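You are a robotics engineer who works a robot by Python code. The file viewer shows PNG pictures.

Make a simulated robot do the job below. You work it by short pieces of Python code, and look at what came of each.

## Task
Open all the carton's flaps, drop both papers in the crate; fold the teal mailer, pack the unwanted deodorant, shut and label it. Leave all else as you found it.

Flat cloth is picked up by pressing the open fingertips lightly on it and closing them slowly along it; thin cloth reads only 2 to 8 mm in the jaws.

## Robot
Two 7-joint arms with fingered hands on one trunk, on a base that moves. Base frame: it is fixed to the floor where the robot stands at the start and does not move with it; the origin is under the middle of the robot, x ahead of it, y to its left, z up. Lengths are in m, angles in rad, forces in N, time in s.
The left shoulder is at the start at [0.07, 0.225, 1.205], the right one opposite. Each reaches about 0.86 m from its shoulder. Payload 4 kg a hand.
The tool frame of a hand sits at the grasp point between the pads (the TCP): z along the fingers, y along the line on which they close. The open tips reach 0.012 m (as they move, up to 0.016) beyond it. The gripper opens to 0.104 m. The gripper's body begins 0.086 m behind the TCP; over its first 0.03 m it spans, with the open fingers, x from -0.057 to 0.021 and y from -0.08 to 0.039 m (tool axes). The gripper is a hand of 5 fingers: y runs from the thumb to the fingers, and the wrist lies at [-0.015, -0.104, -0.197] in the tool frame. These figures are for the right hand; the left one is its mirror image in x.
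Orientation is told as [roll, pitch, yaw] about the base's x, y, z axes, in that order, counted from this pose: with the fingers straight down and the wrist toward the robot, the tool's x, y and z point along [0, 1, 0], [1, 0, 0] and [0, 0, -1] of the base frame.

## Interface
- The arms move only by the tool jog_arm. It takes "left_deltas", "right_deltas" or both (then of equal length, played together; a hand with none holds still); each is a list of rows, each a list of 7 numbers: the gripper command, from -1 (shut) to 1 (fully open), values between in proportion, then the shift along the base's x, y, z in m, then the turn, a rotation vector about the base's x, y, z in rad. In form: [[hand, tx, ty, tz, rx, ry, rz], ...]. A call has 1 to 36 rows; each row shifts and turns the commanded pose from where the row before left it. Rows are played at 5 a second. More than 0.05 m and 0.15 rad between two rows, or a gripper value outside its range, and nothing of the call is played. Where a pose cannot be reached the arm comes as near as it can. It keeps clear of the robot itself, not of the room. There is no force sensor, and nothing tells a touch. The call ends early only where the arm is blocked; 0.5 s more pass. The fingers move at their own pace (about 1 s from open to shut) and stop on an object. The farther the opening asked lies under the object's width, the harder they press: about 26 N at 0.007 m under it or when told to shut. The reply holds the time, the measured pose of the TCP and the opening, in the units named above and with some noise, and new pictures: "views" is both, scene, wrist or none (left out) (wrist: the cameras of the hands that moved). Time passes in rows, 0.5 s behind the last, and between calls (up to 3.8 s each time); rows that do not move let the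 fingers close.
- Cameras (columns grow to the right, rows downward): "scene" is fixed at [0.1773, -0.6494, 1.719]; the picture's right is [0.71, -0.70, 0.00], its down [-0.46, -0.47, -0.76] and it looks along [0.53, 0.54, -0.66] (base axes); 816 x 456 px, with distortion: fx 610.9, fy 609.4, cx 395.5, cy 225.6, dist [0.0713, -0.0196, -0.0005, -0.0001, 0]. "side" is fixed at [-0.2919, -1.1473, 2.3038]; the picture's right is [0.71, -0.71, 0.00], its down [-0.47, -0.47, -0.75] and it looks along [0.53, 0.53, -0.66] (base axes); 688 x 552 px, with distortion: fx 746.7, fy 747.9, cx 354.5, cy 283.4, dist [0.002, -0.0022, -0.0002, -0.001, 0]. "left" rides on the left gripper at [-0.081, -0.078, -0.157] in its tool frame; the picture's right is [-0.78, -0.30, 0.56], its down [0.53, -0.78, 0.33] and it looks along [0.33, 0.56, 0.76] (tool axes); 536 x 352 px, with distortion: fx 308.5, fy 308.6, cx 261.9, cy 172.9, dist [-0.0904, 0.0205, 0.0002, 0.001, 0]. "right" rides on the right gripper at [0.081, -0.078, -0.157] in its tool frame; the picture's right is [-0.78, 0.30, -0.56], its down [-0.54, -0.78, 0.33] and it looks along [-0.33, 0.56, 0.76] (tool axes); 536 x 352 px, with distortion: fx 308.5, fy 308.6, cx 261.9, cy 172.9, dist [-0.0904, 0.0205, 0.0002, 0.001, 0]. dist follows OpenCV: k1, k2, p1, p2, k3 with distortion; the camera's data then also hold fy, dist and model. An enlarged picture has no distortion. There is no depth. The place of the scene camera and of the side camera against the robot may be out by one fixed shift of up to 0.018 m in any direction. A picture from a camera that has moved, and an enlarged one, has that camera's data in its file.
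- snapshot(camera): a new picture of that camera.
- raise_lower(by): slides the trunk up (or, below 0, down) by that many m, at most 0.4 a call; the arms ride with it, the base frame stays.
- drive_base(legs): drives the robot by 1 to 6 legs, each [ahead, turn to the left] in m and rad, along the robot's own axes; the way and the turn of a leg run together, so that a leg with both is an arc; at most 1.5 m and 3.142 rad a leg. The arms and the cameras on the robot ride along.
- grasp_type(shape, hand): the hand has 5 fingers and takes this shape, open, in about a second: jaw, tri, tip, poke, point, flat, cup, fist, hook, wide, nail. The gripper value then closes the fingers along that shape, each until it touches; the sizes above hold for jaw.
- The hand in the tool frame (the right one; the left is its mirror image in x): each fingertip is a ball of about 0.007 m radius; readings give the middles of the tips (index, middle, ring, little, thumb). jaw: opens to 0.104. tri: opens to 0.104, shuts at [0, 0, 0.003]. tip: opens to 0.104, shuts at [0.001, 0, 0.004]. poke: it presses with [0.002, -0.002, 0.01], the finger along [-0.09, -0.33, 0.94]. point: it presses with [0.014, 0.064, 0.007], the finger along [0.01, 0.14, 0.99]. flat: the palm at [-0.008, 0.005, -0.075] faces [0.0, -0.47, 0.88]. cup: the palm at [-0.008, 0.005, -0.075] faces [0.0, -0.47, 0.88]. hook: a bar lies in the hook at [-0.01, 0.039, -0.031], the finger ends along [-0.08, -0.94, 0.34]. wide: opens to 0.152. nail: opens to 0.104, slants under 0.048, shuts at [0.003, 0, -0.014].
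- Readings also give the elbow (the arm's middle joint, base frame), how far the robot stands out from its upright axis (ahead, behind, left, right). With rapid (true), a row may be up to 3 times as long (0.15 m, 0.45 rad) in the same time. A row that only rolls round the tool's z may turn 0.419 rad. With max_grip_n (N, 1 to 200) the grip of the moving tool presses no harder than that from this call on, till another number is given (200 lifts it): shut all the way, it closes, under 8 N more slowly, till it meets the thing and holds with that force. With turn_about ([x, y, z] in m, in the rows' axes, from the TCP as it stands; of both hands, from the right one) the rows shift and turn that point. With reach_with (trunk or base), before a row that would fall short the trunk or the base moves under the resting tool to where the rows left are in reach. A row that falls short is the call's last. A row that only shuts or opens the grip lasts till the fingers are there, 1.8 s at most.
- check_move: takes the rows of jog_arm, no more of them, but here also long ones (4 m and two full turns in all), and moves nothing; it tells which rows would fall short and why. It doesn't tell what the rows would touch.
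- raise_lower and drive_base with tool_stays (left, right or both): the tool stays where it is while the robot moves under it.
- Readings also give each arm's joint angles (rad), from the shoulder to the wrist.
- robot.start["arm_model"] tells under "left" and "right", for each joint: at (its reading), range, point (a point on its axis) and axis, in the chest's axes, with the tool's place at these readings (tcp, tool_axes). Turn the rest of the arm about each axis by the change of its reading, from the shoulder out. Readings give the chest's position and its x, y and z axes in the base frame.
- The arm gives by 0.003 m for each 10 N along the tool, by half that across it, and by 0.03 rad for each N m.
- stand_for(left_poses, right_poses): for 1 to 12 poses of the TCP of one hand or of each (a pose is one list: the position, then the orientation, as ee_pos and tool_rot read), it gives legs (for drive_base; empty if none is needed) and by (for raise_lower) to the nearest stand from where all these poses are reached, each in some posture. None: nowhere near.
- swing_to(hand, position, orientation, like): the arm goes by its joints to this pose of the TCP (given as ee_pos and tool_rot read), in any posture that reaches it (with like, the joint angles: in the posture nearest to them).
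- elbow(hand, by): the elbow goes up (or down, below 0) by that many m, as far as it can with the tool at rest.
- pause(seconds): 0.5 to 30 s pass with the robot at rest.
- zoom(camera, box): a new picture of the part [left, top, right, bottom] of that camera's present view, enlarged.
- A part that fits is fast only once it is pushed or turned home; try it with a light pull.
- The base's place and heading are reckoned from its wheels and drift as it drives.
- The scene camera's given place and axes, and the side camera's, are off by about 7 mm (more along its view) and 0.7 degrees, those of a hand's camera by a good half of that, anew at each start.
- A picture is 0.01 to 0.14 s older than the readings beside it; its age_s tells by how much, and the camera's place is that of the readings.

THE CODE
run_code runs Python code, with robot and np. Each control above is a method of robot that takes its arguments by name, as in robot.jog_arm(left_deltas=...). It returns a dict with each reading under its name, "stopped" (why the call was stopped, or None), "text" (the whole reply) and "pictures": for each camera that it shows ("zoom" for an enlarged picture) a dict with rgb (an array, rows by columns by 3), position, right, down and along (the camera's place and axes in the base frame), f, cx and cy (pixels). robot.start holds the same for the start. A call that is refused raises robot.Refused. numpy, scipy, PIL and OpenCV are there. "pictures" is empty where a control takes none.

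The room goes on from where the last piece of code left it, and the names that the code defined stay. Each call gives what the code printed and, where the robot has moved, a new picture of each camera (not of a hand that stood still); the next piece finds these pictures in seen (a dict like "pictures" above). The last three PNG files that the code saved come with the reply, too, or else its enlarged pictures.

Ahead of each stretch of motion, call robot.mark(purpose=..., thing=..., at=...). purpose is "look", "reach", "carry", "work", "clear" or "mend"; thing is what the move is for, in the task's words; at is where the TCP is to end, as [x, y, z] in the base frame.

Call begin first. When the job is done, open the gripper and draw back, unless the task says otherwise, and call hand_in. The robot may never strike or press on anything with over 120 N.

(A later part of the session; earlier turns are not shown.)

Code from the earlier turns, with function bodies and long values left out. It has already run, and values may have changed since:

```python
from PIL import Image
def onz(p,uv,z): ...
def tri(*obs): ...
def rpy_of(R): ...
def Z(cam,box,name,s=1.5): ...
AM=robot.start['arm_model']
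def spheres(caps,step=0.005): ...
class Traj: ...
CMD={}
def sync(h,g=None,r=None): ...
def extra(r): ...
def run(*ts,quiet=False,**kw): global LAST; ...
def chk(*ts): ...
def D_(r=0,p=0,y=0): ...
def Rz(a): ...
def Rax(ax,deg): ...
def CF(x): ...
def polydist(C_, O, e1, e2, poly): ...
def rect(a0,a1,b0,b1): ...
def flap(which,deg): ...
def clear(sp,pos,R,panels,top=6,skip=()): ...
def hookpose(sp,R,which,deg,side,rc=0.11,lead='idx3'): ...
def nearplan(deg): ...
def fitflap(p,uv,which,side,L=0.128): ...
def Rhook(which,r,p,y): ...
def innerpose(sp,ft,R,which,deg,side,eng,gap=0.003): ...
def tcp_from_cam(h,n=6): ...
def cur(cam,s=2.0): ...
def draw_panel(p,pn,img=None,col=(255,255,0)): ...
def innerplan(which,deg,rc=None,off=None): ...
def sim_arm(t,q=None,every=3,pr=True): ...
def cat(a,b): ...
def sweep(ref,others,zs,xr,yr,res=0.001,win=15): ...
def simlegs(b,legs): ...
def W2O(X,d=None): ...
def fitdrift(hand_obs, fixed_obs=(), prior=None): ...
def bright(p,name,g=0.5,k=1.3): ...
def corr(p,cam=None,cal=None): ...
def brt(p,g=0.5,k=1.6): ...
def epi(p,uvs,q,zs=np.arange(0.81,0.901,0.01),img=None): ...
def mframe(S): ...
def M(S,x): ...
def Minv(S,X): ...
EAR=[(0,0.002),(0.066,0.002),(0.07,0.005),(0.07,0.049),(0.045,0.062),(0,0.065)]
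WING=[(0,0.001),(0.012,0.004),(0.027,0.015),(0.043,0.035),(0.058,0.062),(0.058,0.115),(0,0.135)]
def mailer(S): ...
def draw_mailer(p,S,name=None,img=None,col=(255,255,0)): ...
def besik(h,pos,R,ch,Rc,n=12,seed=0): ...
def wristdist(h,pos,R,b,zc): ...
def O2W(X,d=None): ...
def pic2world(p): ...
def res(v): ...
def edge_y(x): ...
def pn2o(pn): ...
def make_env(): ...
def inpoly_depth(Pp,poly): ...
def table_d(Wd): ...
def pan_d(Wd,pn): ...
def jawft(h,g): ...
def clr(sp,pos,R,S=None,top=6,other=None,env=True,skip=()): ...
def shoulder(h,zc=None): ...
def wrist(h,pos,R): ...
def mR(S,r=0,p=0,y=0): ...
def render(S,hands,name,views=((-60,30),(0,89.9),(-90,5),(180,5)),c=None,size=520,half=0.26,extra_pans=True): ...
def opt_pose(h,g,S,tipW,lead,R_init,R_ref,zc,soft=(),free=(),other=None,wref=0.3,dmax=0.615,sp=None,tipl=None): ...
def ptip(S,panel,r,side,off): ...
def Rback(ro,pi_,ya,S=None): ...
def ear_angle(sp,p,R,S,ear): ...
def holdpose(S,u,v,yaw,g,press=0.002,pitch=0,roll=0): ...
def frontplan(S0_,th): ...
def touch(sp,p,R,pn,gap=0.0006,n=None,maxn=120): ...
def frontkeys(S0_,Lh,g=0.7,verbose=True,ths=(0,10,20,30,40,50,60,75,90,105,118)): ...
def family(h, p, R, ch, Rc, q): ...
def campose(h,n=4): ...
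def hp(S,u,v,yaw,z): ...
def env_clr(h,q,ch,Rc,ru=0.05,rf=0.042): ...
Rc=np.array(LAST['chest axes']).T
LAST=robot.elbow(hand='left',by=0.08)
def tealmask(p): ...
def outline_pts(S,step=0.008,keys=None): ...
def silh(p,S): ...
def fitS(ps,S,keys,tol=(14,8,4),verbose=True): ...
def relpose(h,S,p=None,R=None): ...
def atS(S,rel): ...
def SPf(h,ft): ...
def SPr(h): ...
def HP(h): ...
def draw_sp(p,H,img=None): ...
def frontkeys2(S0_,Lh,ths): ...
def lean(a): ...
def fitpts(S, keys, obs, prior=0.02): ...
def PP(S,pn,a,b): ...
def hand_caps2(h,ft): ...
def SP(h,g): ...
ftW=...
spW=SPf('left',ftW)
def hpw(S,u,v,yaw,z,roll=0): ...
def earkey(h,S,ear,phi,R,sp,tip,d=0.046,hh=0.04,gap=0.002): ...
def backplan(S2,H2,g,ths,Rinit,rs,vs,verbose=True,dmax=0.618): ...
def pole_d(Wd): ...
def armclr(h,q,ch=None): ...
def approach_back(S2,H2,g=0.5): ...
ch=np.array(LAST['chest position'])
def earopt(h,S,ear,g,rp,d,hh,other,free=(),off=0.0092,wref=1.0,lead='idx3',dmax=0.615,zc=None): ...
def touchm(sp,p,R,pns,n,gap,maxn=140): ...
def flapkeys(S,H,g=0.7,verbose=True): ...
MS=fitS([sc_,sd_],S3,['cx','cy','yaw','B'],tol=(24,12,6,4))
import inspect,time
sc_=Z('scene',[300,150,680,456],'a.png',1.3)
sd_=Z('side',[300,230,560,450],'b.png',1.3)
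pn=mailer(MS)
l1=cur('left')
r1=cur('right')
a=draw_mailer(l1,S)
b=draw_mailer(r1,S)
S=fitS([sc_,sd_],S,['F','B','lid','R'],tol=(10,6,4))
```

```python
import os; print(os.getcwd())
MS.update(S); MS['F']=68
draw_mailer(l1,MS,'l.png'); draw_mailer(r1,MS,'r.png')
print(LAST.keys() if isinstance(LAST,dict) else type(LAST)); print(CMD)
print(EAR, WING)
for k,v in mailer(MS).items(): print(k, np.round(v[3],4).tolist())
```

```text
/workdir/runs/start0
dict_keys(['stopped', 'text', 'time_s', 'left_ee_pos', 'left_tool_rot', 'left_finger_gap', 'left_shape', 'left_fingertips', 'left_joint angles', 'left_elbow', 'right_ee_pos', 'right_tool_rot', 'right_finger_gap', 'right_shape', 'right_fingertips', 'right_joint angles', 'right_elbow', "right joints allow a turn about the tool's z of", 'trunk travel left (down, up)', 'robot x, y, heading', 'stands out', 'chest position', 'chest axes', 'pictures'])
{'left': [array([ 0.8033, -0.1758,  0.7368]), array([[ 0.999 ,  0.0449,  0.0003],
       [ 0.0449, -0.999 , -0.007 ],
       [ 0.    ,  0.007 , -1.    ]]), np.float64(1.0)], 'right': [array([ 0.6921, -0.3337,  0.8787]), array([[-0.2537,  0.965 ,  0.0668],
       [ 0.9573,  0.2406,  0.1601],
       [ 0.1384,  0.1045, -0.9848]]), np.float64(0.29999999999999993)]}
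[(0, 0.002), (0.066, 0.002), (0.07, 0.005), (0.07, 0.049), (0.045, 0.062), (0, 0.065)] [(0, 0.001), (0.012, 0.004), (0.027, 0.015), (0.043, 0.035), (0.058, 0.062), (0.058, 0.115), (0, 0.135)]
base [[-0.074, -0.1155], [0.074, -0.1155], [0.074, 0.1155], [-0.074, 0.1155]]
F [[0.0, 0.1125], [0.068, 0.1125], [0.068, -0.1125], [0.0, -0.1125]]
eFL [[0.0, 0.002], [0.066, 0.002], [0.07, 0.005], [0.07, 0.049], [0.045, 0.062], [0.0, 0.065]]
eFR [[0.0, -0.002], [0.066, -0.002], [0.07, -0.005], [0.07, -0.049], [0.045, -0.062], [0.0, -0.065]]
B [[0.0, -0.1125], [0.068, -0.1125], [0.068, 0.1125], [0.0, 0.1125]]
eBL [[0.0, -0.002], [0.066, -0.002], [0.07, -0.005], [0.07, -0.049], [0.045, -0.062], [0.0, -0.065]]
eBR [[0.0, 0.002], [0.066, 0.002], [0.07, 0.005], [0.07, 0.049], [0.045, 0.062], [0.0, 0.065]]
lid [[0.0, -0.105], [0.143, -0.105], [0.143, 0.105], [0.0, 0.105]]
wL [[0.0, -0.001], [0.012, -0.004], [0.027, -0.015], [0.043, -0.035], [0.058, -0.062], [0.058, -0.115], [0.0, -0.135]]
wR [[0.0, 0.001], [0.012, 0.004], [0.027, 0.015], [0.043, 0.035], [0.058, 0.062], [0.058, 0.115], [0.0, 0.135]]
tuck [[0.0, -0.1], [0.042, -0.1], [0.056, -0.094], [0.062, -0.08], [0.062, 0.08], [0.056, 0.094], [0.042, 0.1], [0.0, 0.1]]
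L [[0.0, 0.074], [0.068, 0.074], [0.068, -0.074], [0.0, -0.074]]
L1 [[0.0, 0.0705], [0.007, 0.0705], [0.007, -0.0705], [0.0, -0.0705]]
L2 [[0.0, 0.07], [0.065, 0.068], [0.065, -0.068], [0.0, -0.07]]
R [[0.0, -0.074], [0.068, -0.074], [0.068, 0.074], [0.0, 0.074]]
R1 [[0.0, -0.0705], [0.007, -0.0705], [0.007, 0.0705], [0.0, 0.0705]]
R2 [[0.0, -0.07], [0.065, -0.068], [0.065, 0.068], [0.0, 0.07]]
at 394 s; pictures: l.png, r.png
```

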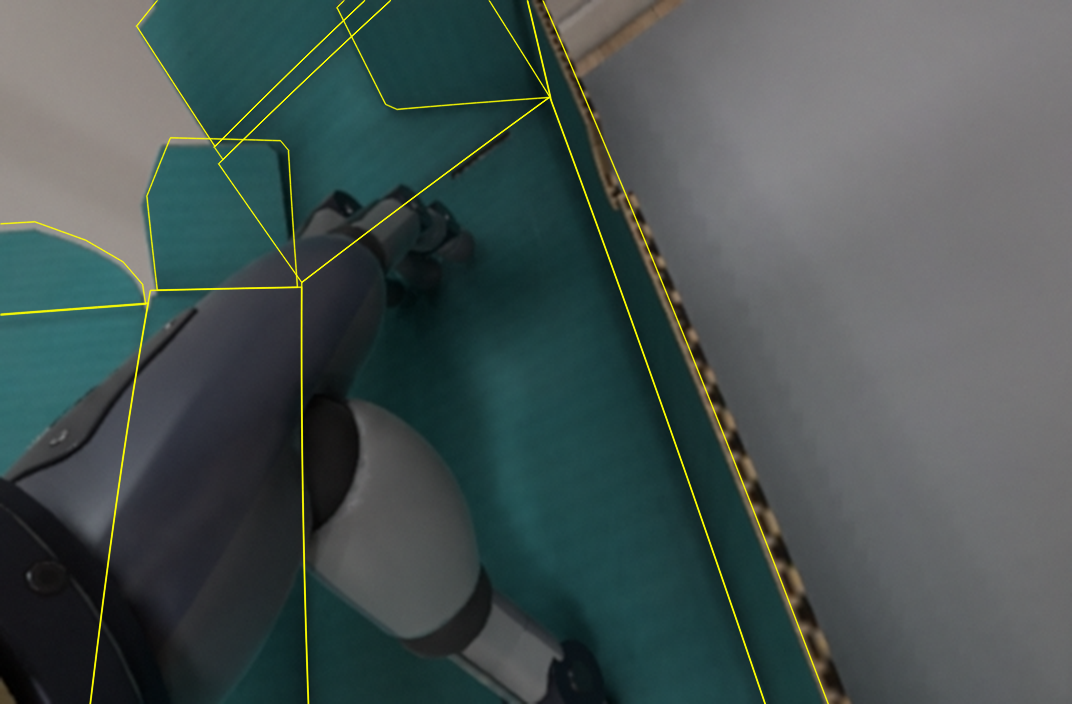

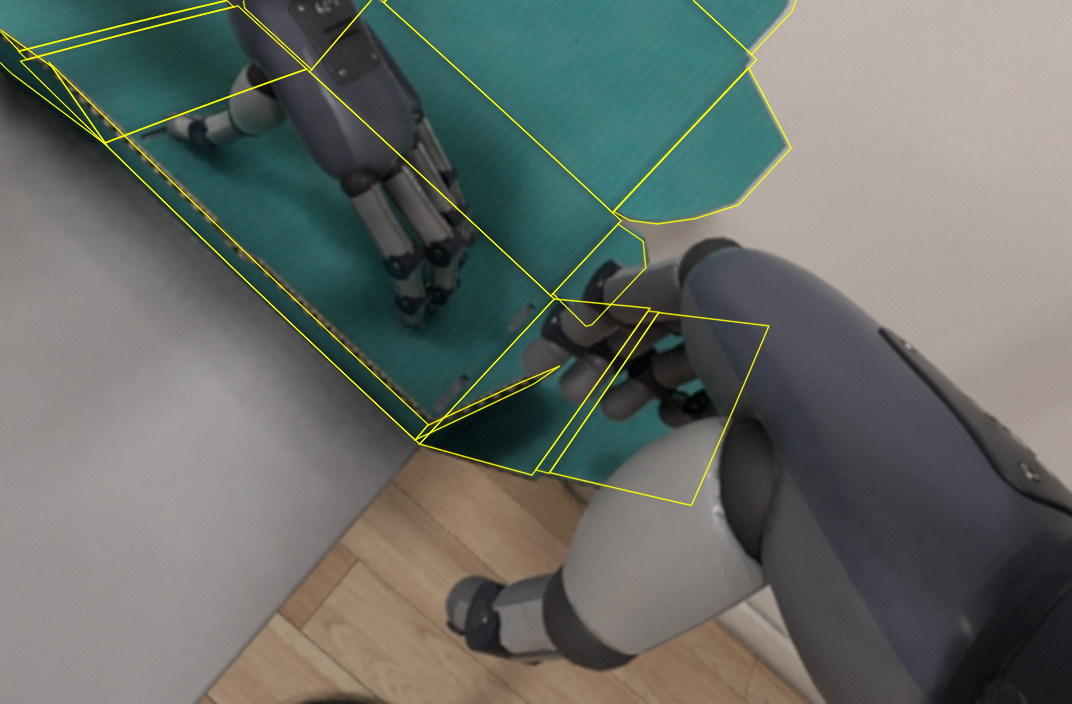

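```python
np.set_printoptions(precision=4,suppress=True,linewidth=200)
for g in (-1,-0.5,0,0.5,1): print(g, jawft('left',g).round(4).tolist())
print(ftW.round(4).tolist())
def parts(sp,pre):
    c,r,n=sp
    for k in pre:
        m=n==k
        print(k, c[m][0].round(4), c[m][-1].round(4), r[m][0], m.sum())
for nm,sp in (('jaw-1',SP('left',-1)),('jaw0',SP('left',0)),('jaw1',SP('left',1)),('wide',spW)):
    print(nm); parts(sp,['idx1','idx2','idx3','idxN','mid3','ring3','lit3','th1','th2','th3','thN','cam'])
print(LAST['left_fingertips'], LAST['left_finger_gap'], LAST['left_ee_pos'], LAST['left_tool_rot'])
print(type(HP('left')), len(HP('left')))
print(clr(*( (HP('left')[0],)+tuple(HP('left')[1:]) ),S=MS) if False else [type(x) for x in HP('left')])
```

```text
-1 [[-0.006, 0.007, 0.004], [0.011, 0.007, 0.004], [0.027, 0.008, 0.0], [0.042, 0.01, -0.012], [-0.0, -0.008, 0.003]]
-0.5 [[-0.006, 0.02, 0.0038], [0.011, 0.02, 0.004], [0.0272, 0.021, 0.0], [0.0422, 0.0217, -0.0138], [-0.0, -0.021, 0.0028]]
0 [[-0.006, 0.033, 0.0035], [0.011, 0.033, 0.004], [0.0275, 0.034, 0.0], [0.0425, 0.0335, -0.0155], [-0.0, -0.034, 0.0025]]
0.5 [[-0.006, 0.046, 0.0032], [0.011, 0.046, 0.004], [0.0278, 0.047, 0.0], [0.0427, 0.0453, -0.0173], [-0.0, -0.047, 0.0023]]
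1 [[-0.006, 0.059, 0.003], [0.011, 0.059, 0.004], [0.028, 0.06, 0.0], [0.043, 0.057, -0.019], [-0.0, -0.06, 0.002]]
[[-0.0058, 0.0825, -0.0146], [0.0109, 0.0829, -0.0128], [0.0271, 0.083, -0.017], [0.0459, 0.078, -0.0382], [-0.0014, -0.0843, -0.0152]]
jaw-1
idx1 [-0.012  0.03  -0.077] [-0.009   0.023  -0.0347] 0.0095 10
idx2 [-0.009   0.023  -0.0347] [-0.0071  0.0142 -0.0102] 0.0088 7
idx3 [-0.0071  0.0142 -0.0102] [-0.006  0.007  0.004] 0.007 5
idxN [-0.0086  0.0112  0.0123] [-0.0026  0.0112  0.0123] 0.0011 3
mid3 [ 0.0105  0.0169 -0.0086] [0.011 0.007 0.004] 0.007 5
ring3 [ 0.0272  0.0192 -0.0115] [ 0.027  0.008 -0.   ] 0.007 5
lit3 [ 0.0428  0.0177 -0.0249] [ 0.042  0.01  -0.012] 0.007 5
th1 [-0.007 -0.027 -0.091] [-0.0077 -0.0245 -0.0665] 0.0135 11
th2 [-0.0082 -0.0229 -0.0502] [-0.0048 -0.0151 -0.0162] 0.01 9
th3 [-0.0048 -0.0151 -0.0162] [ 0.    -0.008  0.003] 0.0075 6
thN [-0.0018 -0.0132  0.0106] [ 0.0042 -0.0132  0.0106] 0.0011 3
cam [-0.085 -0.085 -0.166] [-0.03 -0.08 -0.17] 0.02 7
jaw0
idx1 [-0.012  0.03  -0.077] [-0.0089  0.0442 -0.0364] 0.0095 10
idx2 [-0.0089  0.0442 -0.0364] [-0.007   0.0404 -0.0107] 0.0088 7
idx3 [-0.007   0.0404 -0.0107] [-0.006   0.033   0.0035] 0.007 5
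idxN [-0.0086  0.0371  0.0118] [-0.0026  0.0371  0.0118] 0.0011 3
mid3 [ 0.0105  0.0421 -0.0092] [0.011 0.033 0.004] 0.007 5
ring3 [ 0.0276  0.0433 -0.0131] [ 0.0275  0.034  -0.    ] 0.007 5
lit3 [ 0.0431  0.0396 -0.0292] [ 0.0425  0.0335 -0.0155] 0.007 5
th1 [-0.007 -0.027 -0.091] [-0.01   -0.0333 -0.0673] 0.0135 11
th2 [-0.012  -0.0375 -0.0515] [-0.0076 -0.0384 -0.0167] 0.01 9
th3 [-0.0076 -0.0384 -0.0167] [ 0.     -0.034   0.0025] 0.0075 6
thN [-0.001  -0.0402  0.0092] [ 0.005  -0.0402  0.0092] 0.0011 3
cam [-0.085 -0.085 -0.166] [-0.03 -0.08 -0.17] 0.02 7
jaw1
idx1 [-0.012  0.03  -0.077] [-0.009   0.0447 -0.0365] 0.0095 10
idx2 [-0.009   0.0447 -0.0365] [-0.0071  0.0535 -0.0121] 0.0088 7
idx3 [-0.0071  0.0535 -0.0121] [-0.006  0.059  0.003] 0.007 5
idxN [-0.0086  0.0679  0.0056] [-0.0026  0.0679  0.0056] 0.0011 3
mid3 [ 0.0105  0.0594 -0.012 ] [0.011 0.059 0.004] 0.007 5
ring3 [ 0.028   0.0589 -0.016 ] [0.028 0.06  0.   ] 0.007 5
lit3 [ 0.0436  0.0527 -0.0334] [ 0.043  0.057 -0.019] 0.007 5
th1 [-0.007 -0.027 -0.091] [-0.0052 -0.0354 -0.0674] 0.0135 11
th2 [-0.004  -0.0409 -0.0517] [-0.0015 -0.0529 -0.0181] 0.01 9
th3 [-0.0015 -0.0529 -0.0181] [ 0.    -0.06   0.002] 0.0075 6
thN [-0.0026 -0.0689  0.0047] [ 0.0034 -0.0689  0.0047] 0.0011 3
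cam [-0.085 -0.085 -0.166] [-0.03 -0.08 -0.17] 0.02 7
wide
idx1 [-0.012  0.03  -0.077] [-0.0088  0.0652 -0.0524] 0.0095 10
idx2 [-0.0088  0.0652 -0.0524] [-0.0069  0.0786 -0.0301] 0.0088 7
idx3 [-0.0069  0.0786 -0.0301] [-0.0058  0.0825 -0.0146] 0.007 5
idxN [-0.0084  0.0911 -0.0111] [-0.0024  0.0911 -0.0111] 0.0011 3
mid3 [ 0.0104  0.0814 -0.0288] [ 0.0109  0.0829 -0.0128] 0.007 5
ring3 [ 0.0273  0.0799 -0.0327] [ 0.0271  0.083  -0.017 ] 0.007 5
lit3 [ 0.0459  0.0704 -0.0512] [ 0.0459  0.078  -0.0382] 0.007 5
th1 [-0.007 -0.027 -0.091] [-0.0092 -0.0444 -0.0737] 0.0135 11
th2 [-0.0107 -0.056  -0.0622] [-0.0073 -0.076  -0.0336] 0.01 9
th3 [-0.0073 -0.076  -0.0336] [-0.0014 -0.0843 -0.0152] 0.0075 6
thN [-0.0029 -0.0933 -0.0135] [ 0.0031 -0.0933 -0.0135] 0.0011 3
cam [-0.085 -0.085 -0.166] [-0.03 -0.08 -0.17] 0.02 7
[[-0.0058, 0.0818, -0.0154], [0.011, 0.0835, -0.0137], [0.0265, 0.0836, -0.0172], [0.0459, 0.078, -0.0382], [0.0003, -0.0848, -0.0158]] 0.152 [0.8015, -0.1775, 0.7445] [0.005, -0.021, -1.523]
<class 'tuple'> 3
[<class 'tuple'>, <class 'numpy.ndarray'>, <class 'numpy.ndarray'>]
at 394 s; pictures: none, as the robot has not moved
```

```python
print(LAST['right_fingertips'], LAST['right_finger_gap'])
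print(LAST['left_joint angles'], LAST['right_joint angles'])
for h in ('left','right'): print(h,[np.round(j['range'],2).tolist() for j in (AM[h]['joints'] if 'joints' in AM[h] else [])] if isinstance(AM[h],dict) else type(AM[h]))
print(ch,Rc)
def wft(h,g):
    gap=0.076*(g+1)
    if gap<=0.104: f=jawft('left',gap/0.052-1)
    else:
        s=(gap-0.104)/0.048; a=jawft('left',1); f=a+(ftW-a)*s; f=f.copy(); f[:,2]+=0.012*s*(1-s)
    f=np.array(f,float)
    if h=='right': f=f*[-1,1,1]
    return f
def SPw(h,g): return SPf(h,wft(h,g))
S4=dict(MS); S4.update(F=90,B=90,lid=-3,eBL=65,eFR=89,eBR=89)
def pose_from(S,tipl,boxpt,rpy):
    R=mR(S,*rpy); return M(S,np.array(boxpt))-R@tipl,R
print(mR(S4,0,0,0), D_(0,0,-3.7))
ft=wft('left',0.55)
gro=(ft[0]+ft[1])/2
for yaw in (-10,0,10,20,30):
  for pit in (-15,-5):
    p,R=pose_from(S4,gro,[0.046,0.125,0.067],(0,pit,yaw))
    th=Minv(S4,p+R@ft[4])
    r=besik('left',p,R,ch,Rc)
    print(yaw,pit,'thumb',th.round(3),r if not isinstance(r,tuple) else [np.round(x,2) for x in r])
print(clr(SPw('left',0.55),p,R,S4))
```

```text
943, -0.0569, -1.05  ,  1.6609, -0.2417, -1.5998,  1.0452]), array([0.594 , 0.2264, 0.9072])), (array([ 0.1466, -0.3532, -0.6724,  1.6609, -0.6296, -1.3951,  0.6117]), array([0.4823, 0.1458, 0.8919])), (array([ 0.2812, -0.2134, -0.8208,  1.6608, -0.4772, -1.5013,  0.7845]), array([0.5273, 0.1838, 0.8885])), (array([ 0.3966, -0.1197, -0.9457,  1.6609, -0.3484, -1.5642,  0.9278]), array([0.5645, 0.2094, 0.8957])), (array([ 0.5315, -0.0364, -1.0897,  1.661 , -0.2016, -1.6098,  1.0893]), array([0.6047, 0.2319, 0.9126])), (array([ 0.7708,  0.0526, -1.3422,  1.661 ,  0.0457, -1.631 ,  1.3594]), array([0.6656, 0.2545, 0.9576])), (array([ 0.679 ,  0.0265, -1.2456,  1.6609, -0.0471, -1.6309,  1.2581]), array([0.6439, 0.2482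, 0.9385])), (array([ 0.796 ,  0.0581, -1.3687,  1.6609,  0.0707, -1.6294,  1.3867]), array([0.6712, 0.2557, 0.9632])), (array([ 0.2594, -0.2334, -0.7972,  1.6611, -0.5015, -1.4869,  0.7572]), array([0.5201, 0.1783, 0.8881])), (array([ 0.4659, -0.0737, -1.0197,  1.6608, -0.2725, -1.591 ,  1.0114]), array([0.5856, 0.2219, 0.9034])), (array([ 0.6329,  0.0097, -1.197 ,  1.6609, -0.0947, -1.6272,  1.2061]), array([0.6322, 0.244 , 0.9297]))]
10 -15 thumb [-0.08   0.1    0.034] [(array([ 0.2359, -0.2583, -0.9084,  1.5409, -0.772 , -1.4482,  1.0541]), array([0.5099, 0.1699, 0.8882])), (array([ 0.4449, -0.1319, -1.1323,  1.541 , -0.5306, -1.6036,  1.2572]), array([0.5747, 0.2027, 0.9021])), (array([ 0.1759, -0.3063, -0.8432,  1.5409, -0.8411, -1.3908,  0.9984]), array([0.4905, 0.1572, 0.8886])), (array([ 0.1805, -0.3024, -0.8482,  1.5409, -0.8357, -1.3954,  1.0026]), array([0.492 , 0.1583, 0.8885])), (array([ 0.279 , -0.227 , -0.9551,  1.5412, -0.7222, -1.486 ,  1.095 ]), array([0.5237, 0.1781, 0.8892])), (array([ 0.4451, -0.1318, -1.1325,  1.541 , -0.5304, -1.6037,  1.2574]), array([0.5748, 0.2027, 0.9022])), (array([ 0.4316, -0.1382, -1.1183,  1.541 , -0.546 , -1.5957,  1.2439]), array([0.5708, 0.2011, 0.9007])), (array([ 0.623 , -0.0682, -1.3209,  1.5411, -0.3217, -1.6864,  1.4395]), array([0.6241, 0.2181, 0.9282])), (array([ 0.7744, -0.0421, -1.4804,  1.5411, -0.1414, -1.7238,  1.5993]), array([0.6606, 0.2231, 0.9578])), (array([ 0.2908, -0.2191, -0.9676,  1.5409, -0.7088, -1.4956,  1.1061]), array([0.5274, 0.1801, 0.8897])), (array([ 0.2963, -0.2155, -0.9735,  1.5409, -0.7025, -1.5   ,  1.1114]), array([0.5292, 0.1811, 0.89  ]))]
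10 -5 thumb [-0.084  0.099  0.057] [(array([ 0.3665, -0.2426, -0.9063,  1.5547, -0.5104, -1.6174,  1.0231]), array([0.5495, 0.1715, 0.9005])), (array([ 0.5288, -0.1386, -1.0814,  1.5547, -0.2997, -1.6971,  1.2092]), array([0.5989, 0.1989, 0.9163])), (array([ 0.3037, -0.2935, -0.8378,  1.5547, -0.5926, -1.5734,  0.9516]), array([0.5293, 0.158 , 0.8983])), (array([ 0.3011, -0.2956, -0.8351,  1.5549, -0.5958, -1.5716,  0.9489]), array([0.5285, 0.1575, 0.8983])), (array([ 0.4053, -0.2142, -0.9485,  1.5547, -0.4596, -1.6408,  1.0676]), array([0.5618, 0.179 , 0.9031])), (array([ 0.5615, -0.122 , -1.1163,  1.5547, -0.2577, -1.7078,  1.2467]), array([0.6082, 0.2032, 0.9209])), (array([ 0.815 , -0.0378, -1.3854,  1.5548,  0.059 , -1.736 ,  1.531 ]), array([0.6714, 0.2239, 0.9686])), (array([ 0.7041, -0.0655, -1.268 ,  1.5548, -0.0775, -1.7349,  1.4083]), array([0.6457, 0.2175, 0.9454])), (array([ 0.7064, -0.0646, -1.2706,  1.5551, -0.0745, -1.7352,  1.4112]), array([0.6463, 0.2177, 0.9459])), (array([ 0.4971, -0.156 , -1.0474,  1.5547, -0.3405, -1.6852,  1.1729]), array([0.5896, 0.1944, 0.9122])), (array([ 0.8546, -0.0313, -1.4272,  1.5549,  0.1067, -1.7325,  1.574 ]), array([0.6798, 0.2252, 0.9776]))]
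20 -15 thumb [-0.074  0.078  0.034] [(array([ 0.2829, -0.3568, -0.9097,  1.3857, -0.857 , -1.5519,  1.2148]), array([0.5183, 0.1385, 0.9034])), (array([ 0.5005, -0.2321, -1.1562,  1.3858, -0.5465, -1.7186,  1.4116]), array([0.5837, 0.1695, 0.9174])), (array([ 0.329 , -0.3248, -0.9627,  1.3857, -0.7913, -1.5939,  1.2537]), array([0.5326, 0.1465, 0.9043])), (array([ 0.2866, -0.3541, -0.9141,  1.3858, -0.8516, -1.5554,  1.2179]), array([0.5194, 0.1392, 0.9035])), (array([ 0.3208, -0.3303, -0.9533,  1.3857, -0.803 , -1.5867,  1.2466]), array([0.53  , 0.1451, 0.9041])), (array([ 0.5016, -0.2315, -1.1576,  1.3858, -0.5447, -1.7193,  1.4127]), array([0.584 , 0.1696, 0.9176])), (array([ 0.663 , -0.1783, -1.3368,  1.3861, -0.3108, -1.793 ,  1.5766]), array([0.6272, 0.1819, 0.9412])), (array([ 0.8897, -0.1537, -1.586 ,  1.3859,  0.0226, -1.8274,  1.8196]), array([0.677 , 0.1851, 0.988 ])), (array([ 0.3706, -0.2986, -1.0101,  1.3857, -0.732 , -1.6287,  1.2902]), array([0.5454, 0.1531, 0.9062])), (array([ 0.439 , -0.2607, -1.0875,  1.3859, -0.6344, -1.6796,  1.3528]), array([0.5659, 0.1625, 0.9111]))]
20 -5 thumb [-0.077  0.077  0.057] [(array([ 0.3854, -0.3418, -0.8875,  1.4223, -0.6115, -1.6792,  1.1641]), array([0.5486, 0.1408, 0.9131])), (array([ 0.5668, -0.2272, -1.0927,  1.4222, -0.3345, -1.7802,  1.3633]), array([0.6029, 0.1699, 0.9287])), (array([ 0.3475, -0.3721, -0.8437,  1.4221, -0.6699, -1.6495,  1.1242]), array([0.5367, 0.1331, 0.9122])), (array([ 0.3816, -0.3447, -0.8831,  1.4223, -0.6173, -1.6763,  1.1601]), array([0.5474, 0.1401, 0.913 ])), (array([ 0.437 , -0.3043, -0.9465,  1.4222, -0.5324, -1.7145,  1.2195]), array([0.5647, 0.1503, 0.9157])), (array([ 0.5965, -0.2128, -1.1258,  1.4223, -0.2895, -1.7907,  1.3968]), array([0.6112, 0.1735, 0.9328])), (array([ 1.0705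, -0.1237, -1.6462,  1.4224,  0.3953, -1.7634,  1.9122]), array([0.7114, 0.192 , 1.0344])), (array([ 0.7294, -0.1618, -1.2728,  1.4222, -0.0901, -1.8188,  1.5469]), array([0.6456, 0.186 , 0.955 ])), (array([ 0.827 , -0.1378, -1.38  ,  1.4223,  0.0533, -1.8208,  1.6558]), array([0.6679, 0.1914, 0.9749])), (array([ 0.5378, -0.2424, -1.0603,  1.4222, -0.3785, -1.7683,  1.3308]), array([0.5947, 0.1661, 0.9251])), (array([ 0.4545, -0.2926, -0.9663,  1.4221, -0.5057, -1.7252,  1.2386]), array([0.57  , 0.1533, 0.917 ]))]
30 -15 thumb [-0.064  0.058  0.034] [(array([ 0.5684, -0.3379, -1.1645,  1.1967, -0.5229, -1.8097,  1.5703]), array([0.5927, 0.1356, 0.9386])), (array([ 0.5589, -0.3419, -1.1527,  1.1965, -0.5396, -1.8044,  1.5612]), array([0.5901, 0.1347, 0.9375])), (array([ 0.8007, -0.2777, -1.4488,  1.1967, -0.1113, -1.886 ,  1.8109]), array([0.6486, 0.1481, 0.9762])), (array([ 0.54  , -0.35  , -1.129 ,  1.1965, -0.573 , -1.7934,  1.543 ]), array([0.585 , 0.1328, 0.9355])), (array([ 0.567 , -0.3385, -1.1627,  1.1965, -0.5255, -1.8088,  1.569 ]), array([0.5923, 0.1354, 0.9385])), (array([ 0.7022, -0.2952, -1.3292,  1.1966, -0.2863, -1.8658,  1.7061]), array([0.6266, 0.1449, 0.958 ])), (array([ 1.0704, -0.2885, -1.7753,  1.1968,  0.3645, -1.851 ,  2.0965]), array([0.6933, 0.1412, 1.039 ])), (array([ 0.5214, -0.3585, -1.1059,  1.1966, -0.6055, -1.7821,  1.5256]), array([0.5799, 0.1308, 0.9336])), (array([ 0.5719, -0.3365, -1.1689,  1.1966, -0.5167, -1.8116,  1.5737]), array([0.5936, 0.1359, 0.939 ]))]
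30 -5 thumb [-0.067  0.056  0.057] [(array([ 0.5446, -0.3577, -1.0021,  1.2626, -0.4689, -1.8133,  1.4403]), array([0.5877, 0.1314, 0.9379])), (array([ 0.6119, -0.3208, -1.0849,  1.2625, -0.3482, -1.8442,  1.5142]), array([0.6065, 0.1403, 0.9452])), (array([ 0.867 , -0.2353, -1.3906,  1.2628,  0.0989, -1.8788,  1.7998]), array([0.6676, 0.16  , 0.9897])), (array([ 0.6056, -0.3238, -1.0774,  1.2627, -0.3591, -1.8419,  1.5074]), array([0.6048, 0.1396, 0.9444])), (array([ 0.6418, -0.3064, -1.1213,  1.2625, -0.2947, -1.8549,  1.5476]), array([0.6146, 0.1438, 0.9492])), (array([ 0.7577, -0.2618, -1.261 ,  1.2629, -0.0897, -1.8794,  1.6783]), array([0.6436, 0.1543, 0.9678])), (array([ 0.9475, -0.2249, -1.4856,  1.2626,  0.2344, -1.8648,  1.8865]), array([0.6829, 0.1618, 1.0078])), (array([ 0.6002, -0.3267, -1.0706,  1.2625, -0.369 , -1.8396,  1.5013]), array([0.6033, 0.1389, 0.9438])), (array([ 0.5633, -0.3468, -1.0252,  1.2624, -0.4354, -1.8228,  1.4606]), array([0.593 , 0.134 , 0.9397]))]
-2.1 eBL mid3- | -1.7 F th3+ | -1.7 F thN+ | -1.1 eBL idx3+ | 0.6 eBL idxN- | 5.3 F th2+
at 394 s; pictures: none, as the robot has not moved
```

```python
print(LAST['right_fingertips'], LAST['right_finger_gap'])
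print(LAST['left_joint angles'], LAST['right_joint angles'], LAST['trunk travel left (down, up)'])
am=robot.start['arm_model']
print(am['left'].keys() if isinstance(am['left'],dict) else type(am['left']))
for h in ('left','right'):
    J_=am[h]['joints'] if 'joints' in am[h] else am[h]
    print(h,[np.round(j['range'],2).tolist() for j in J_])
print(ch,Rc[0])
qL=np.array(LAST['left_joint angles'])
print(env_clr('left',qL,ch,Rc))
for yaw in (-15,0,10):
    p,R=pose_from(S4,gro,[0.046,0.125,0.067],(0,-10,yaw))
    r=sorted(besik('left',p,R,ch,Rc,n=16),key=lambda x:x[0][0])
    print('yaw',yaw,'wrist',wrist('left',p,R).round(3))
    for q,e in r[::4]+r[-1:]: print('  ',q.round(2),e.round(3),env_clr('left',q,ch,Rc))
```

```text
[[0.0066, 0.0411, 0.0041], [-0.011, 0.0419, 0.0038], [-0.0277, 0.0405, -0.0001], [-0.0432, 0.0427, -0.013], [0.0002, -0.0424, 0.0028]] 0.0668
[1.004, -0.059, -1.553, 1.077, 1.267, -0.719, -0.374] [-0.527, 0.819, 0.513, 2.201, 1.211, -1.1, -0.155] [-0.686, 0.254]
dict_keys(['at', 'range', 'point', 'axis', 'slides', 'tcp', 'tool_axes'])
Traceback (most recent call last):
  File "code131", line 7, in <module>
    print(h,[np.round(j['range'],2).tolist() for j in J_])
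                      ~^^^^^^^^^
TypeError: string indices must be integers, not 'str'
at 394 s; pictures: none, as the robot has not moved
```

```python
for h in ('left','right'): print(h,np.round(am[h]['range'],2).tolist())
print(ch,Rc[0])
qL=np.array(LAST['left_joint angles'])
print(env_clr('left',qL,ch,Rc))
for yaw in (-15,0,10):
    p,R=pose_from(S4,gro,[0.046,0.125,0.067],(0,-10,yaw))
    r=sorted(besik('left',p,R,ch,Rc,n=16),key=lambda x:x[0][0])
    print('yaw',yaw,'wrist',wrist('left',p,R).round(3))
    for q,e in r[::4]+r[-1:]: print('  ',q.round(2),e.round(3),env_clr('left',q,ch,Rc))
p,R=CMD['left'][0],CMD['left'][1]
r=sorted(besik('left',p,R,ch,Rc,n=16),key=lambda x:x[0][0])
for q,e in r[::3]+r[-1:]: print(' now ',q.round(2),e.round(3),env_clr('left',q,ch,Rc))
print(LAST['text'][-900:])
```

```text
left [[-1.15, 2.97], [-0.4, 2.57], [-2.57, 2.57], [0.03, 2.51], [-2.86, 2.86], [-2.01, 2.01], [-3.0, 3.0]]
right [[-1.15, 2.97], [-0.4, 2.57], [-2.57, 2.57], [0.03, 2.51], [-2.86, 2.86], [-2.01, 2.01], [-3.0, 3.0]]
[0.3445 0.0578 1.1916] [0.9965 0.0842 0.0001]
(25, 'flapFar')
yaw -15 wrist [0.695 0.    0.984]
   [ 0.03 -0.31 -0.56  1.79 -0.46 -1.17  0.24] [0.449 0.162 0.882] (-36, 'cartN')
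   [ 0.19 -0.11 -0.75  1.79 -0.35 -1.28  0.51] [0.504 0.22  0.874] (-19, 'cartR')
   [ 0.35  0.04 -0.94  1.79 -0.23 -1.34  0.74] [0.558 0.262 0.886] (-9, 'cartR')
   [ 0.52  0.14 -1.12  1.79 -0.12 -1.38  0.94] [0.606 0.289 0.91 ] (2, 'cartR')
   [ 0.58  0.16 -1.18  1.79 -0.08 -1.39  1.01] [0.622 0.296 0.921] (5, 'cartR')
yaw 0 wrist [ 0.681 -0.051  0.984]
   [ 0.11 -0.32 -0.71  1.67 -0.69 -1.31  0.67] [0.471 0.157 0.886] (-39, 'flapR')
   [ 0.29 -0.15 -0.9   1.67 -0.51 -1.45  0.89] [0.531 0.203 0.885] (-30, 'cartR')
   [ 0.44 -0.05 -1.07  1.67 -0.36 -1.54  1.07] [0.579 0.23  0.899] (-18, 'cartR')
   [ 0.69  0.05 -1.33  1.67 -0.12 -1.6   1.34] [0.646 0.255 0.939] (2, 'cartR')
   [ 0.77  0.06 -1.41  1.67 -0.04 -1.61  1.42] [0.665 0.258 0.956] (6, 'flapFar')
yaw 10 wrist [ 0.68  -0.086  0.984]
   [ 0.17 -0.37 -0.76  1.55 -0.8  -1.42  0.89] [0.486 0.14  0.895] (-38, 'flapR')
   [ 0.35 -0.22 -0.96  1.55 -0.58 -1.57  1.08] [0.545 0.18  0.896] (-35, 'cartR')
   [ 0.5  -0.13 -1.13  1.55 -0.39 -1.66  1.25] [0.592 0.203 0.911] (-18, 'cartR')
   [ 0.8  -0.04 -1.44  1.55 -0.04 -1.73  1.57] [0.667 0.224 0.964] (9, 'cartR')
   [ 0.8  -0.04 -1.44  1.55 -0.04 -1.73  1.57] [0.667 0.224 0.964] (9, 'cartR')
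 now  [ 0.57 -0.26 -0.75  1.04  0.64 -1.13 -0.75] [0.607 0.163 0.935] (-30, 'cartR')
 now  [ 0.64 -0.2  -0.9   1.04  0.77 -1.06 -0.67] [0.627 0.179 0.942] (-26, 'flapFar')
 now  [ 0.65 -0.19 -0.93  1.04  0.79 -1.05 -0.66] [0.631 0.182 0.944] (-25, 'flapFar')
 now  [ 0.7  -0.16 -1.02  1.04  0.86 -1.01 -0.61] [0.643 0.19  0.951] (-19, 'flapFar')
 now  [ 0.77 -0.12 -1.15  1.04  0.97 -0.94 -0.55] [0.66  0.199 0.964] (-9, 'flapFar')
 now  [ 0.78 -0.12 -1.17  1.04  0.98 -0.94 -0.54] [0.662 0.2   0.965] (-8, 'flapFar')
0.0265, 0.0836, -0.0172], [0.0459, 0.078, -0.0382], [0.0003, -0.0848, -0.0158]]
left_joint angles: [1.004, -0.059, -1.553, 1.077, 1.267, -0.719, -0.374]
left_elbow: [0.7043, 0.2126, 1.016]
right_ee_pos: [0.6938, -0.334, 0.8768]
right_tool_rot: [0.136, -0.101, 0.244]
right_finger_gap: 0.0668
right_shape: jaw
right_fingertips: [[0.0066, 0.0411, 0.0041], [-0.011, 0.0419, 0.0038], [-0.0277, 0.0405, -0.0001], [-0.0432, 0.0427, -0.013], [0.0002, -0.0424, 0.0028]]
right_joint angles: [-0.527, 0.819, 0.513, 2.201, 1.211, -1.1, -0.155]
right_elbow: [0.2802, -0.4087, 0.9948]
right joints allow a turn about the tool's z of: [1.396, -3.316]
trunk travel left (down, up): [-0.686, 0.254]
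robot x, y, heading: [0.3462, 0.0575, -0.084]
stands out: [0.538, 0.27, 0.308, 0.545]
chest position: [0.3443, 0.0577, 1.1915]
chest axes: [[0.9965, -0.0842, 0.0013], [0.0842, 0.9965, -0.0002], [-0.0013, 0.0003, 1.0]]
at 394 s; pictures: none, as the robot has not moved
```

```python
A_=Z('scene',[0,0,816,456],None,1.2); B_=Z('side',[250,130,440,290],None,1.5)
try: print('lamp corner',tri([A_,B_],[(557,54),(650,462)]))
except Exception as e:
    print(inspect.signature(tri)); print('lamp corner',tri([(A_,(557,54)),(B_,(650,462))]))
chH=np.array([0.3445,0.0578,1.3015])
def fam(h,p,R,chx,n=14):
    r=sorted(besik(h,p,R,chx,Rc,n=n),key=lambda x:x[1][2])
    return r
for yaw in (0,13):
    p,R=pose_from(S4,gro,[0.046,0.125,0.062],(0,-7,yaw))
    r=fam('left',p,R,chH)
    for q,e in r[::5]+r[-1:]: print(yaw,q.round(2),e.round(3),env_clr('left',q,chH,Rc))
pR,RR=hp(MS,-0.015,-0.035,78,0.7615)
print(pR,rpy_of(RR))
r=fam('right',pR,RR,chH)
for q,e in r[::5]+r[-1:]: print(q.round(2),e.round(3),armclr('right',q,chH))
print(clr(SP('right',0.3),pR,RR,S4,other=(SPw('left',0.59),p,R)))
```

```text
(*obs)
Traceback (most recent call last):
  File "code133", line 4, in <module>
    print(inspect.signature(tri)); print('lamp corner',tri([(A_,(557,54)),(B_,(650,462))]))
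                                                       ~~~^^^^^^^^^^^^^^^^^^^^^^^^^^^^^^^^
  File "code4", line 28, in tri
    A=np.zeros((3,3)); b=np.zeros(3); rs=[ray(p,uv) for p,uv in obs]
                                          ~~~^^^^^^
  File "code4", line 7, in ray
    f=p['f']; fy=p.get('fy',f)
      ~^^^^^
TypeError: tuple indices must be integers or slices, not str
at 394 s; pictures: 369_zoom.png, 370_zoom.png
```

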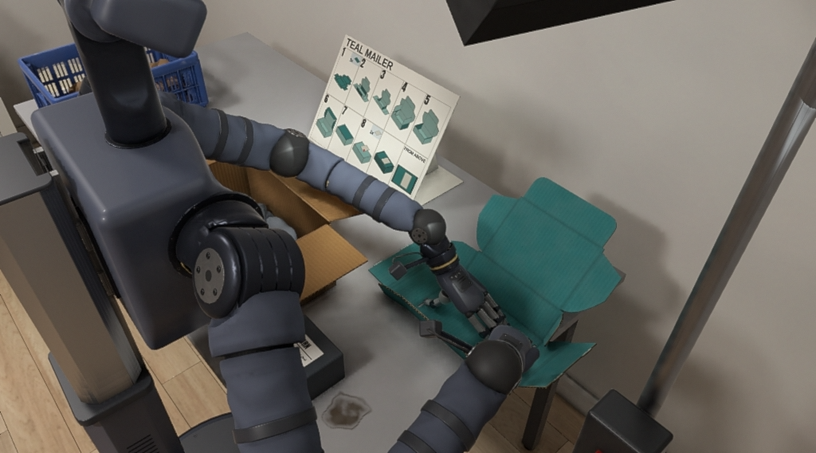

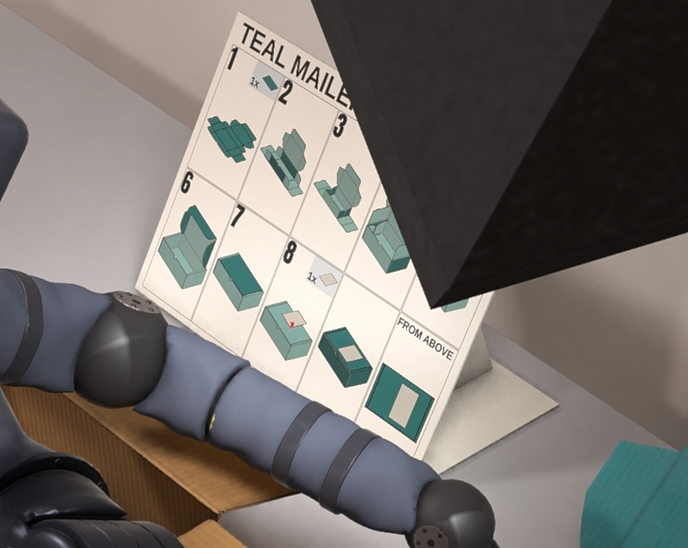

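```python
print('lamp corner',tri((A_,(557,54)),(B_,(650,462))))
for z in (1.5,1.55,1.6,1.65): print(z,onz(A_,(557,54),z).round(3),onz(B_,(650,462),z).round(3))
chH=np.array([0.3445,0.0578,1.3015])
def fam(h,p,R,chx,n=14):
    r=sorted(besik(h,p,R,chx,Rc,n=n),key=lambda x:x[1][2])
    return r
for yaw in (0,13):
    p,R=pose_from(S4,gro,[0.046,0.125,0.062],(0,-7,yaw))
    r=fam('left',p,R,chH)
    for q,e in r[::5]+r[-1:]: print(yaw,q.round(2),e.round(3),env_clr('left',q,chH,Rc))
pR,RR=hp(MS,-0.015,-0.035,78,0.7615)
print(pR,rpy_of(RR))
r=fam('right',pR,RR,chH)
for q,e in r[::5]+r[-1:]: print(q.round(2),e.round(3),armclr('right',q,chH))
print(clr(SP('right',0.3),pR,RR,S4,other=(SPw('left',0.59),p,R)))
Z('side',[0,0,688,552],'a.png',1.2)
```

```text
lamp corner (array([ 0.4031, -0.4616,  1.5763]), [0.0009, 0.0009])
1.5 [ 0.527 -0.358  1.5  ] [ 0.475 -0.39   1.5  ]
1.55 [ 0.446 -0.425  1.55 ] [ 0.428 -0.438  1.55 ]
1.6 [ 0.365 -0.492  1.6  ] [ 0.381 -0.485  1.6  ]
1.65 [ 0.284 -0.56   1.65 ] [ 0.334 -0.533  1.65 ]
0 [ 0.17 -0.2  -0.79  1.37 -0.62 -1.14  0.94] [0.494 0.19  0.988] (25, 'cartR')
0 [ 0.28 -0.11 -0.95  1.37 -0.5  -1.21  1.08] [0.529 0.215 0.991] (28, 'cartR')
0 [ 0.47 -0.01 -1.22  1.37 -0.29 -1.31  1.31] [0.587 0.241 1.011] (36, 'cartR')
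0 [ 0.49 -0.   -1.24  1.38 -0.28 -1.31  1.32] [0.591 0.243 1.013] (37, 'cartR')
13 [ 0.26 -0.28 -0.86  1.21 -0.7  -1.29  1.24] [0.516 0.162 1.002] (34, 'cartR')
13 [ 0.31 -0.24 -0.94  1.21 -0.62 -1.34  1.29] [0.532 0.172 1.004] (34, 'cartR')
13 [ 0.63 -0.11 -1.41  1.21 -0.16 -1.48  1.63] [0.622 0.204 1.04 ] (54, 'cartR')
13 [ 0.63 -0.11 -1.41  1.21 -0.16 -1.48  1.63] [0.622 0.204 1.04 ] (54, 'cartR')
[ 0.8105 -0.2318  0.7615] [0.    0.    1.297]
[ 0.29  0.38 -0.15  1.19  1.05 -1.37 -1.5 ] [ 0.493 -0.299  1.012] (197, 170)
[ 0.4   0.61 -0.59  1.19  1.41 -1.12 -1.4 ] [ 0.502 -0.363  1.053] (141, 170)
[ 0.49  0.7  -0.83  1.19  1.57 -1.   -1.39] [ 0.513 -0.384  1.077] (119, 170)
[ 0.63  0.77 -1.11  1.19  1.77 -0.87 -1.41] [ 0.53  -0.401  1.105] (101, 170)
-2.0 table midN+ | -1.8 base mid3+ | -1.3 base idxN- | -1.1 base idx3+ | -0.6 base th3+ | -0.6 table idxN+
at 394 s; pictures: a.png
```

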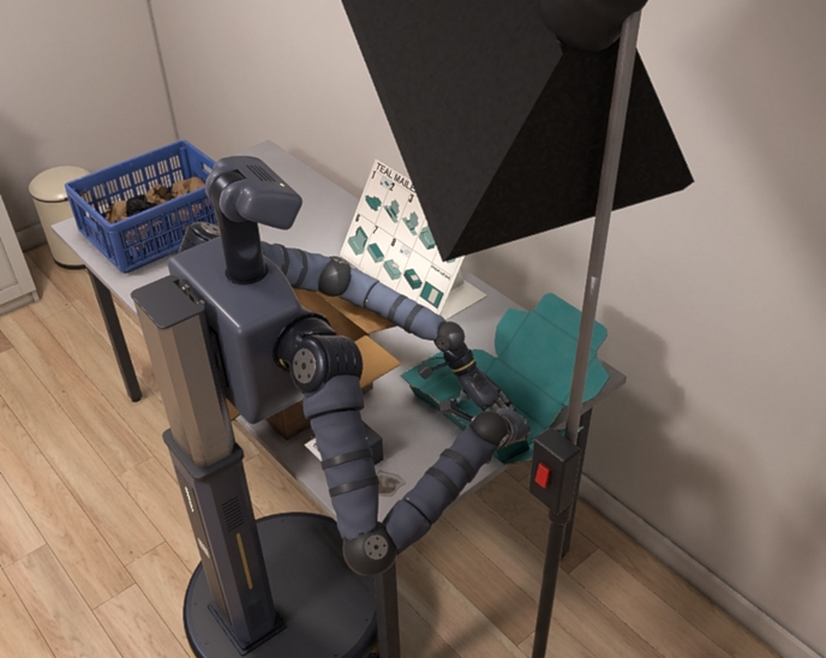

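```python
t=Traj('left'); t.by([0,0,0.05]); print({k:(type(v).__name__, len(v) if hasattr(v,'__len__') else v) for k,v in vars(t).items()})
for k,v in vars(t).items():
    if isinstance(v,list): print(k,v[-1])
def mind(sp,p,R,pn,pre=None):
    c,r,n=sp
    m=np.ones(len(r),bool) if pre is None else np.array([x.startswith(pre) for x in n])
    d=pan_d(p+c[m]@R.T,pn)
    d=d[0] if isinstance(d,tuple) else d
    return (np.abs(d)-r[m]).min()
x=pan_d(np.array([M(MS,np.array([0,0,0.02]))]),mailer(MS)['base']); print(x)
print(Minv(MS,PP(MS,'eBL',0.04,-0.0625)))
```

```text
{'h': ('str', 4), 'p': ('list', 4), 'R': ('list', 4), 'g': ('list', 4)}
p [ 0.8033 -0.1758  0.7868]
R [[ 0.999   0.0449  0.0003]
 [ 0.0449 -0.999  -0.007 ]
 [ 0.      0.007  -1.    ]]
g 1.0
(array([0.019]), array([0.02]), array([0.074]))
[ 0.0322  0.1525 -0.0464]
at 394 s; pictures: none, as the robot has not moved
```

```python
def PT(S,k,a,b):
    o,A,B,poly=mailer(S)[k]
    return o+A*a+B*b
def EPt(S,k,d,hh):
    o,A,B,poly=mailer(S)[k]; s=np.sign(poly[2][1]); return o+A*d+B*s*hh
print(Minv(MS,EPt(MS,'eBL',0.04,0.0625)))
def mind(sp,p,R,pn,pre=None):
    c,r,n=sp
    m=np.ones(len(r),bool) if pre is None else np.array([x.startswith(pre) for x in n])
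    return (pan_d(p+c[m]@R.T,pn)[0]+0.001-0.0015-r[m]).min()
Ub,Vb,Zb=[M(MS,np.eye(3)[i])-M(MS,np.zeros(3)) for i in range(3)]
ftw=wft('left',1.0); spw=SPw('left',1.0)
EK=[]
for e,B_,yaw,pit in [(0,48,2,12),(20,51,3,11),(40,54,5,9),(60,57,7,7),(80,59,9,4),(95,60,10,2),(108,60,11,0)]:
    S=dict(MS); S.update(eBL=e,B=B_)
    P=EPt(S,'eBL',0.04,0.0625); ed=EPt(S,'eBL',0.045,0.062)-EPt(S,'eBL',0,0.065)
    nh=np.cross(Zb,ed); nh[2]=0; nh/=np.linalg.norm(nh)
    if nh@(Ub+Vb)<0 and e<60: nh=-nh
    if e>=60 and nh@Vb<0: nh=-nh
    R=mR(S,0,pit,yaw); tip=P-0.012*Zb+0.02*nh
    pn=mailer(S)['eBL']
    for k in range(80):
        if mind(spw,tip-R@ftw[0],R,pn)<=0: break
        tip=tip-0.0005*nh
    p=tip-R@ftw[0]; EK.append((p,R,S))
    print(e,Minv(S,tip).round(3),Minv(S,p+R@ftw[4]).round(3),clr(spw,p,R,S,top=4,other=(SP('right',0.3),pR,RR)))
render(EK[3][2],[(spw,EK[3][0],EK[3][1]),(SP('right',0.3),pR,RR)],'a.png')
```

```text
[0.1158 0.1525 0.0464]
0 [0.125 0.153 0.034] [-0.038  0.152  0.07 ] 0.1 eBL idx2- | 1.2 eBL idx3- | 5.4 eBL mid2- | 5.8 eBL mid3-
20 [0.112 0.153 0.045] [-0.051  0.149  0.078] 0.1 eBL idx2- | 1.3 eBL idx3- | 8.3 eBL mid2- | 9.7 eBL mid3-
40 [0.099 0.15  0.054] [-0.066  0.14   0.08 ] 0.3 eBL idx2- | 1.7 eBL idx3- | 11.4 eBL mid2- | 13.7 eBL mid3-
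60 [0.085 0.142 0.059] [-0.079  0.126  0.08 ] 0.2 eBL idx2- | 2.0 eBL idx3- | 14.4 eBL mid2- | 15.1 eBL idx1+
80 [0.075 0.131 0.062] [-0.09   0.109  0.074] 0.0 eBL idx2- | 1.8 eBL idx3- | 5.8 F th3+ | 7.8 F thN+
95 [0.07  0.12  0.062] [-0.095  0.095  0.068] -1.6 F th3+ | 0.1 eBL idx2- | 1.9 eBL idx3- | 3.9 F thN-
108 [0.069 0.11  0.061] [-0.096  0.083  0.062] -5.6 F th3+ | 0.3 eBL idx2- | 0.5 eBL idx3- | 2.6 eBL idxN-
at 394 s; pictures: none, as the robot has not moved
```

```python
EK=[]
for e,B_,yaw,pit in [(0,48,2,14),(20,51,3,14),(40,54,5,13),(60,57,7,12),(80,59,9,11),(95,60,10,11),(108,60,11,11)]:
    S=dict(MS); S.update(eBL=e,B=B_)
    P=EPt(S,'eBL',0.04,0.0625); ed=EPt(S,'eBL',0.045,0.062)-EPt(S,'eBL',0,0.065)
    nh=np.cross(Zb,ed); nh[2]=0; nh/=np.linalg.norm(nh)
    if nh@(Ub+Vb)<0 and e<60: nh=-nh
    if e>=60 and nh@Vb<0: nh=-nh
    R=mR(S,0,pit,yaw); tip=P-0.012*Zb+0.02*nh
    pn=mailer(S)['eBL']
    for k in range(80):
        if mind(spw,tip-R@ftw[0],R,pn)<=0: break
        tip=tip-0.0005*nh
    p=tip-R@ftw[0]; EK.append((p,R,S))
    r=fam('left',p,R,chH,6)
    print(e,Minv(S,tip).round(3),clr(spw,p,R,S,top=3,skip=('eBL',),other=(SP('right',0.3),pR,RR)), r[0][0].round(2),env_clr('left',r[0][0],chH,Rc))
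S4=dict(MS); S4.update(F=90,B=90,lid=-3,eBL=70,eFR=89,eBR=89)
ft6=wft('left',0.59); gro=(ft6[0]+ft6[1])/2
p,R=pose_from(S4,gro,[0.046,0.123,0.067],(0,-7,13))
im=render(S4,[(SPw('left',0.59),p,R),(SP('right',0.3),pR,RR)],'hold1.png'); print(type(im), os.path.exists('hold1.png'))
```

```text
0 [0.125 0.153 0.034] 10.2 wL idx2+ | 13.4 wL idx1+ | 15.2 wL idx3- [ 0.48 -0.27 -0.54  1.03 -0.22 -1.25  0.69] (55, 'flapFar')
20 [0.112 0.153 0.045] 15.7 wL idx2+ | 17.5 wL idx3+ | 24.3 wL idx1+ [ 0.43 -0.27 -0.55  1.12 -0.24 -1.31  0.7 ] (57, 'cartR')
40 [0.098 0.149 0.054] 21.0 wL idx2+ | 22.8 wL idx3+ | 27.6 wL idxN+ [ 0.38 -0.29 -0.55  1.19 -0.31 -1.35  0.73] (56, 'cartR')
60 [0.085 0.141 0.059] 27.5 wL idx2+ | 28.3 B idxN+ | 28.3 wL idx3+ [ 0.37 -0.27 -0.64  1.23 -0.31 -1.39  0.84] (55, 'cartR')
80 [0.074 0.13  0.062] 24.8 F th3+ | 25.0 B idxN+ | 27.3 eFL th3+ [ 0.35 -0.3  -0.66  1.22 -0.36 -1.39  0.91] (55, 'cartR')
95 [0.07  0.119 0.062] 23.7 B idxN+ | 23.8 F th3+ | 27.4 B idx3+ [ 0.35 -0.33 -0.68  1.2  -0.38 -1.4   0.95] (56, 'cartR')
108 [0.069 0.11  0.061] 22.8 F th3+ | 23.4 B idxN+ | 27.1 B idx3+ [ 0.37 -0.35 -0.68  1.15 -0.4  -1.39  0.98] (59, 'cartR')
<class 'numpy.ndarray'> True
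at 394 s; pictures: none, as the robot has not moved
```

View /workdir/runs/start0/hold1.png

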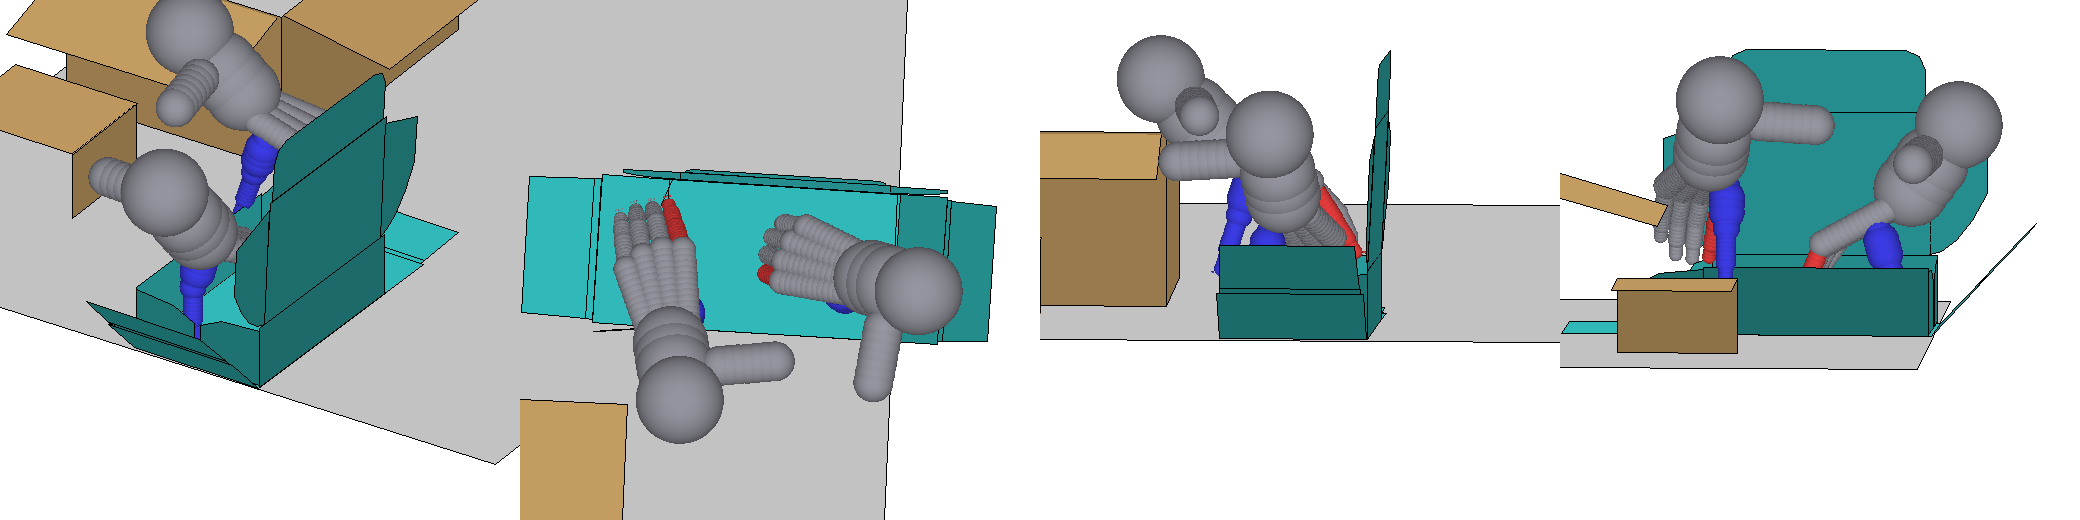

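```python
robot.mark(purpose='clear',thing='mailer base',at=[0.803,-0.176,0.847])
LAST=robot.raise_lower(by=0.11,tool_stays='right')
print(LAST['stopped'],LAST['time_s'],LAST['chest position'],LAST['left_ee_pos'],LAST['left_tool_rot'],LAST['right_ee_pos'],LAST['right_tool_rot'],LAST['right_elbow'],LAST['left_elbow'])
sync('left',1.0); sync('right',0.3)
ch=np.array(LAST['chest position']); ZC=ch[2]
print(CMD['left'][0],CMD['right'][0],LAST['left_fingertips'])
```

```text
None 396.5 [0.3457, 0.0572, 1.3018] [0.8023, -0.1743, 0.8457] [0.001, -0.006, -1.531] [0.6958, -0.3328, 0.8761] [0.136, -0.101, 0.244] [0.279, -0.38, 1.0743] [0.7068, 0.2121, 1.1228]
[ 0.8023 -0.1743  0.8457] [ 0.6958 -0.3328  0.8761] [[-0.0058, 0.0818, -0.0154], [0.0106, 0.0833, -0.0127], [0.0265, 0.0836, -0.0172], [0.0459, 0.078, -0.0382], [0.001, -0.0841, -0.0149]]
at 397 s; pictures: scene, left, side
```

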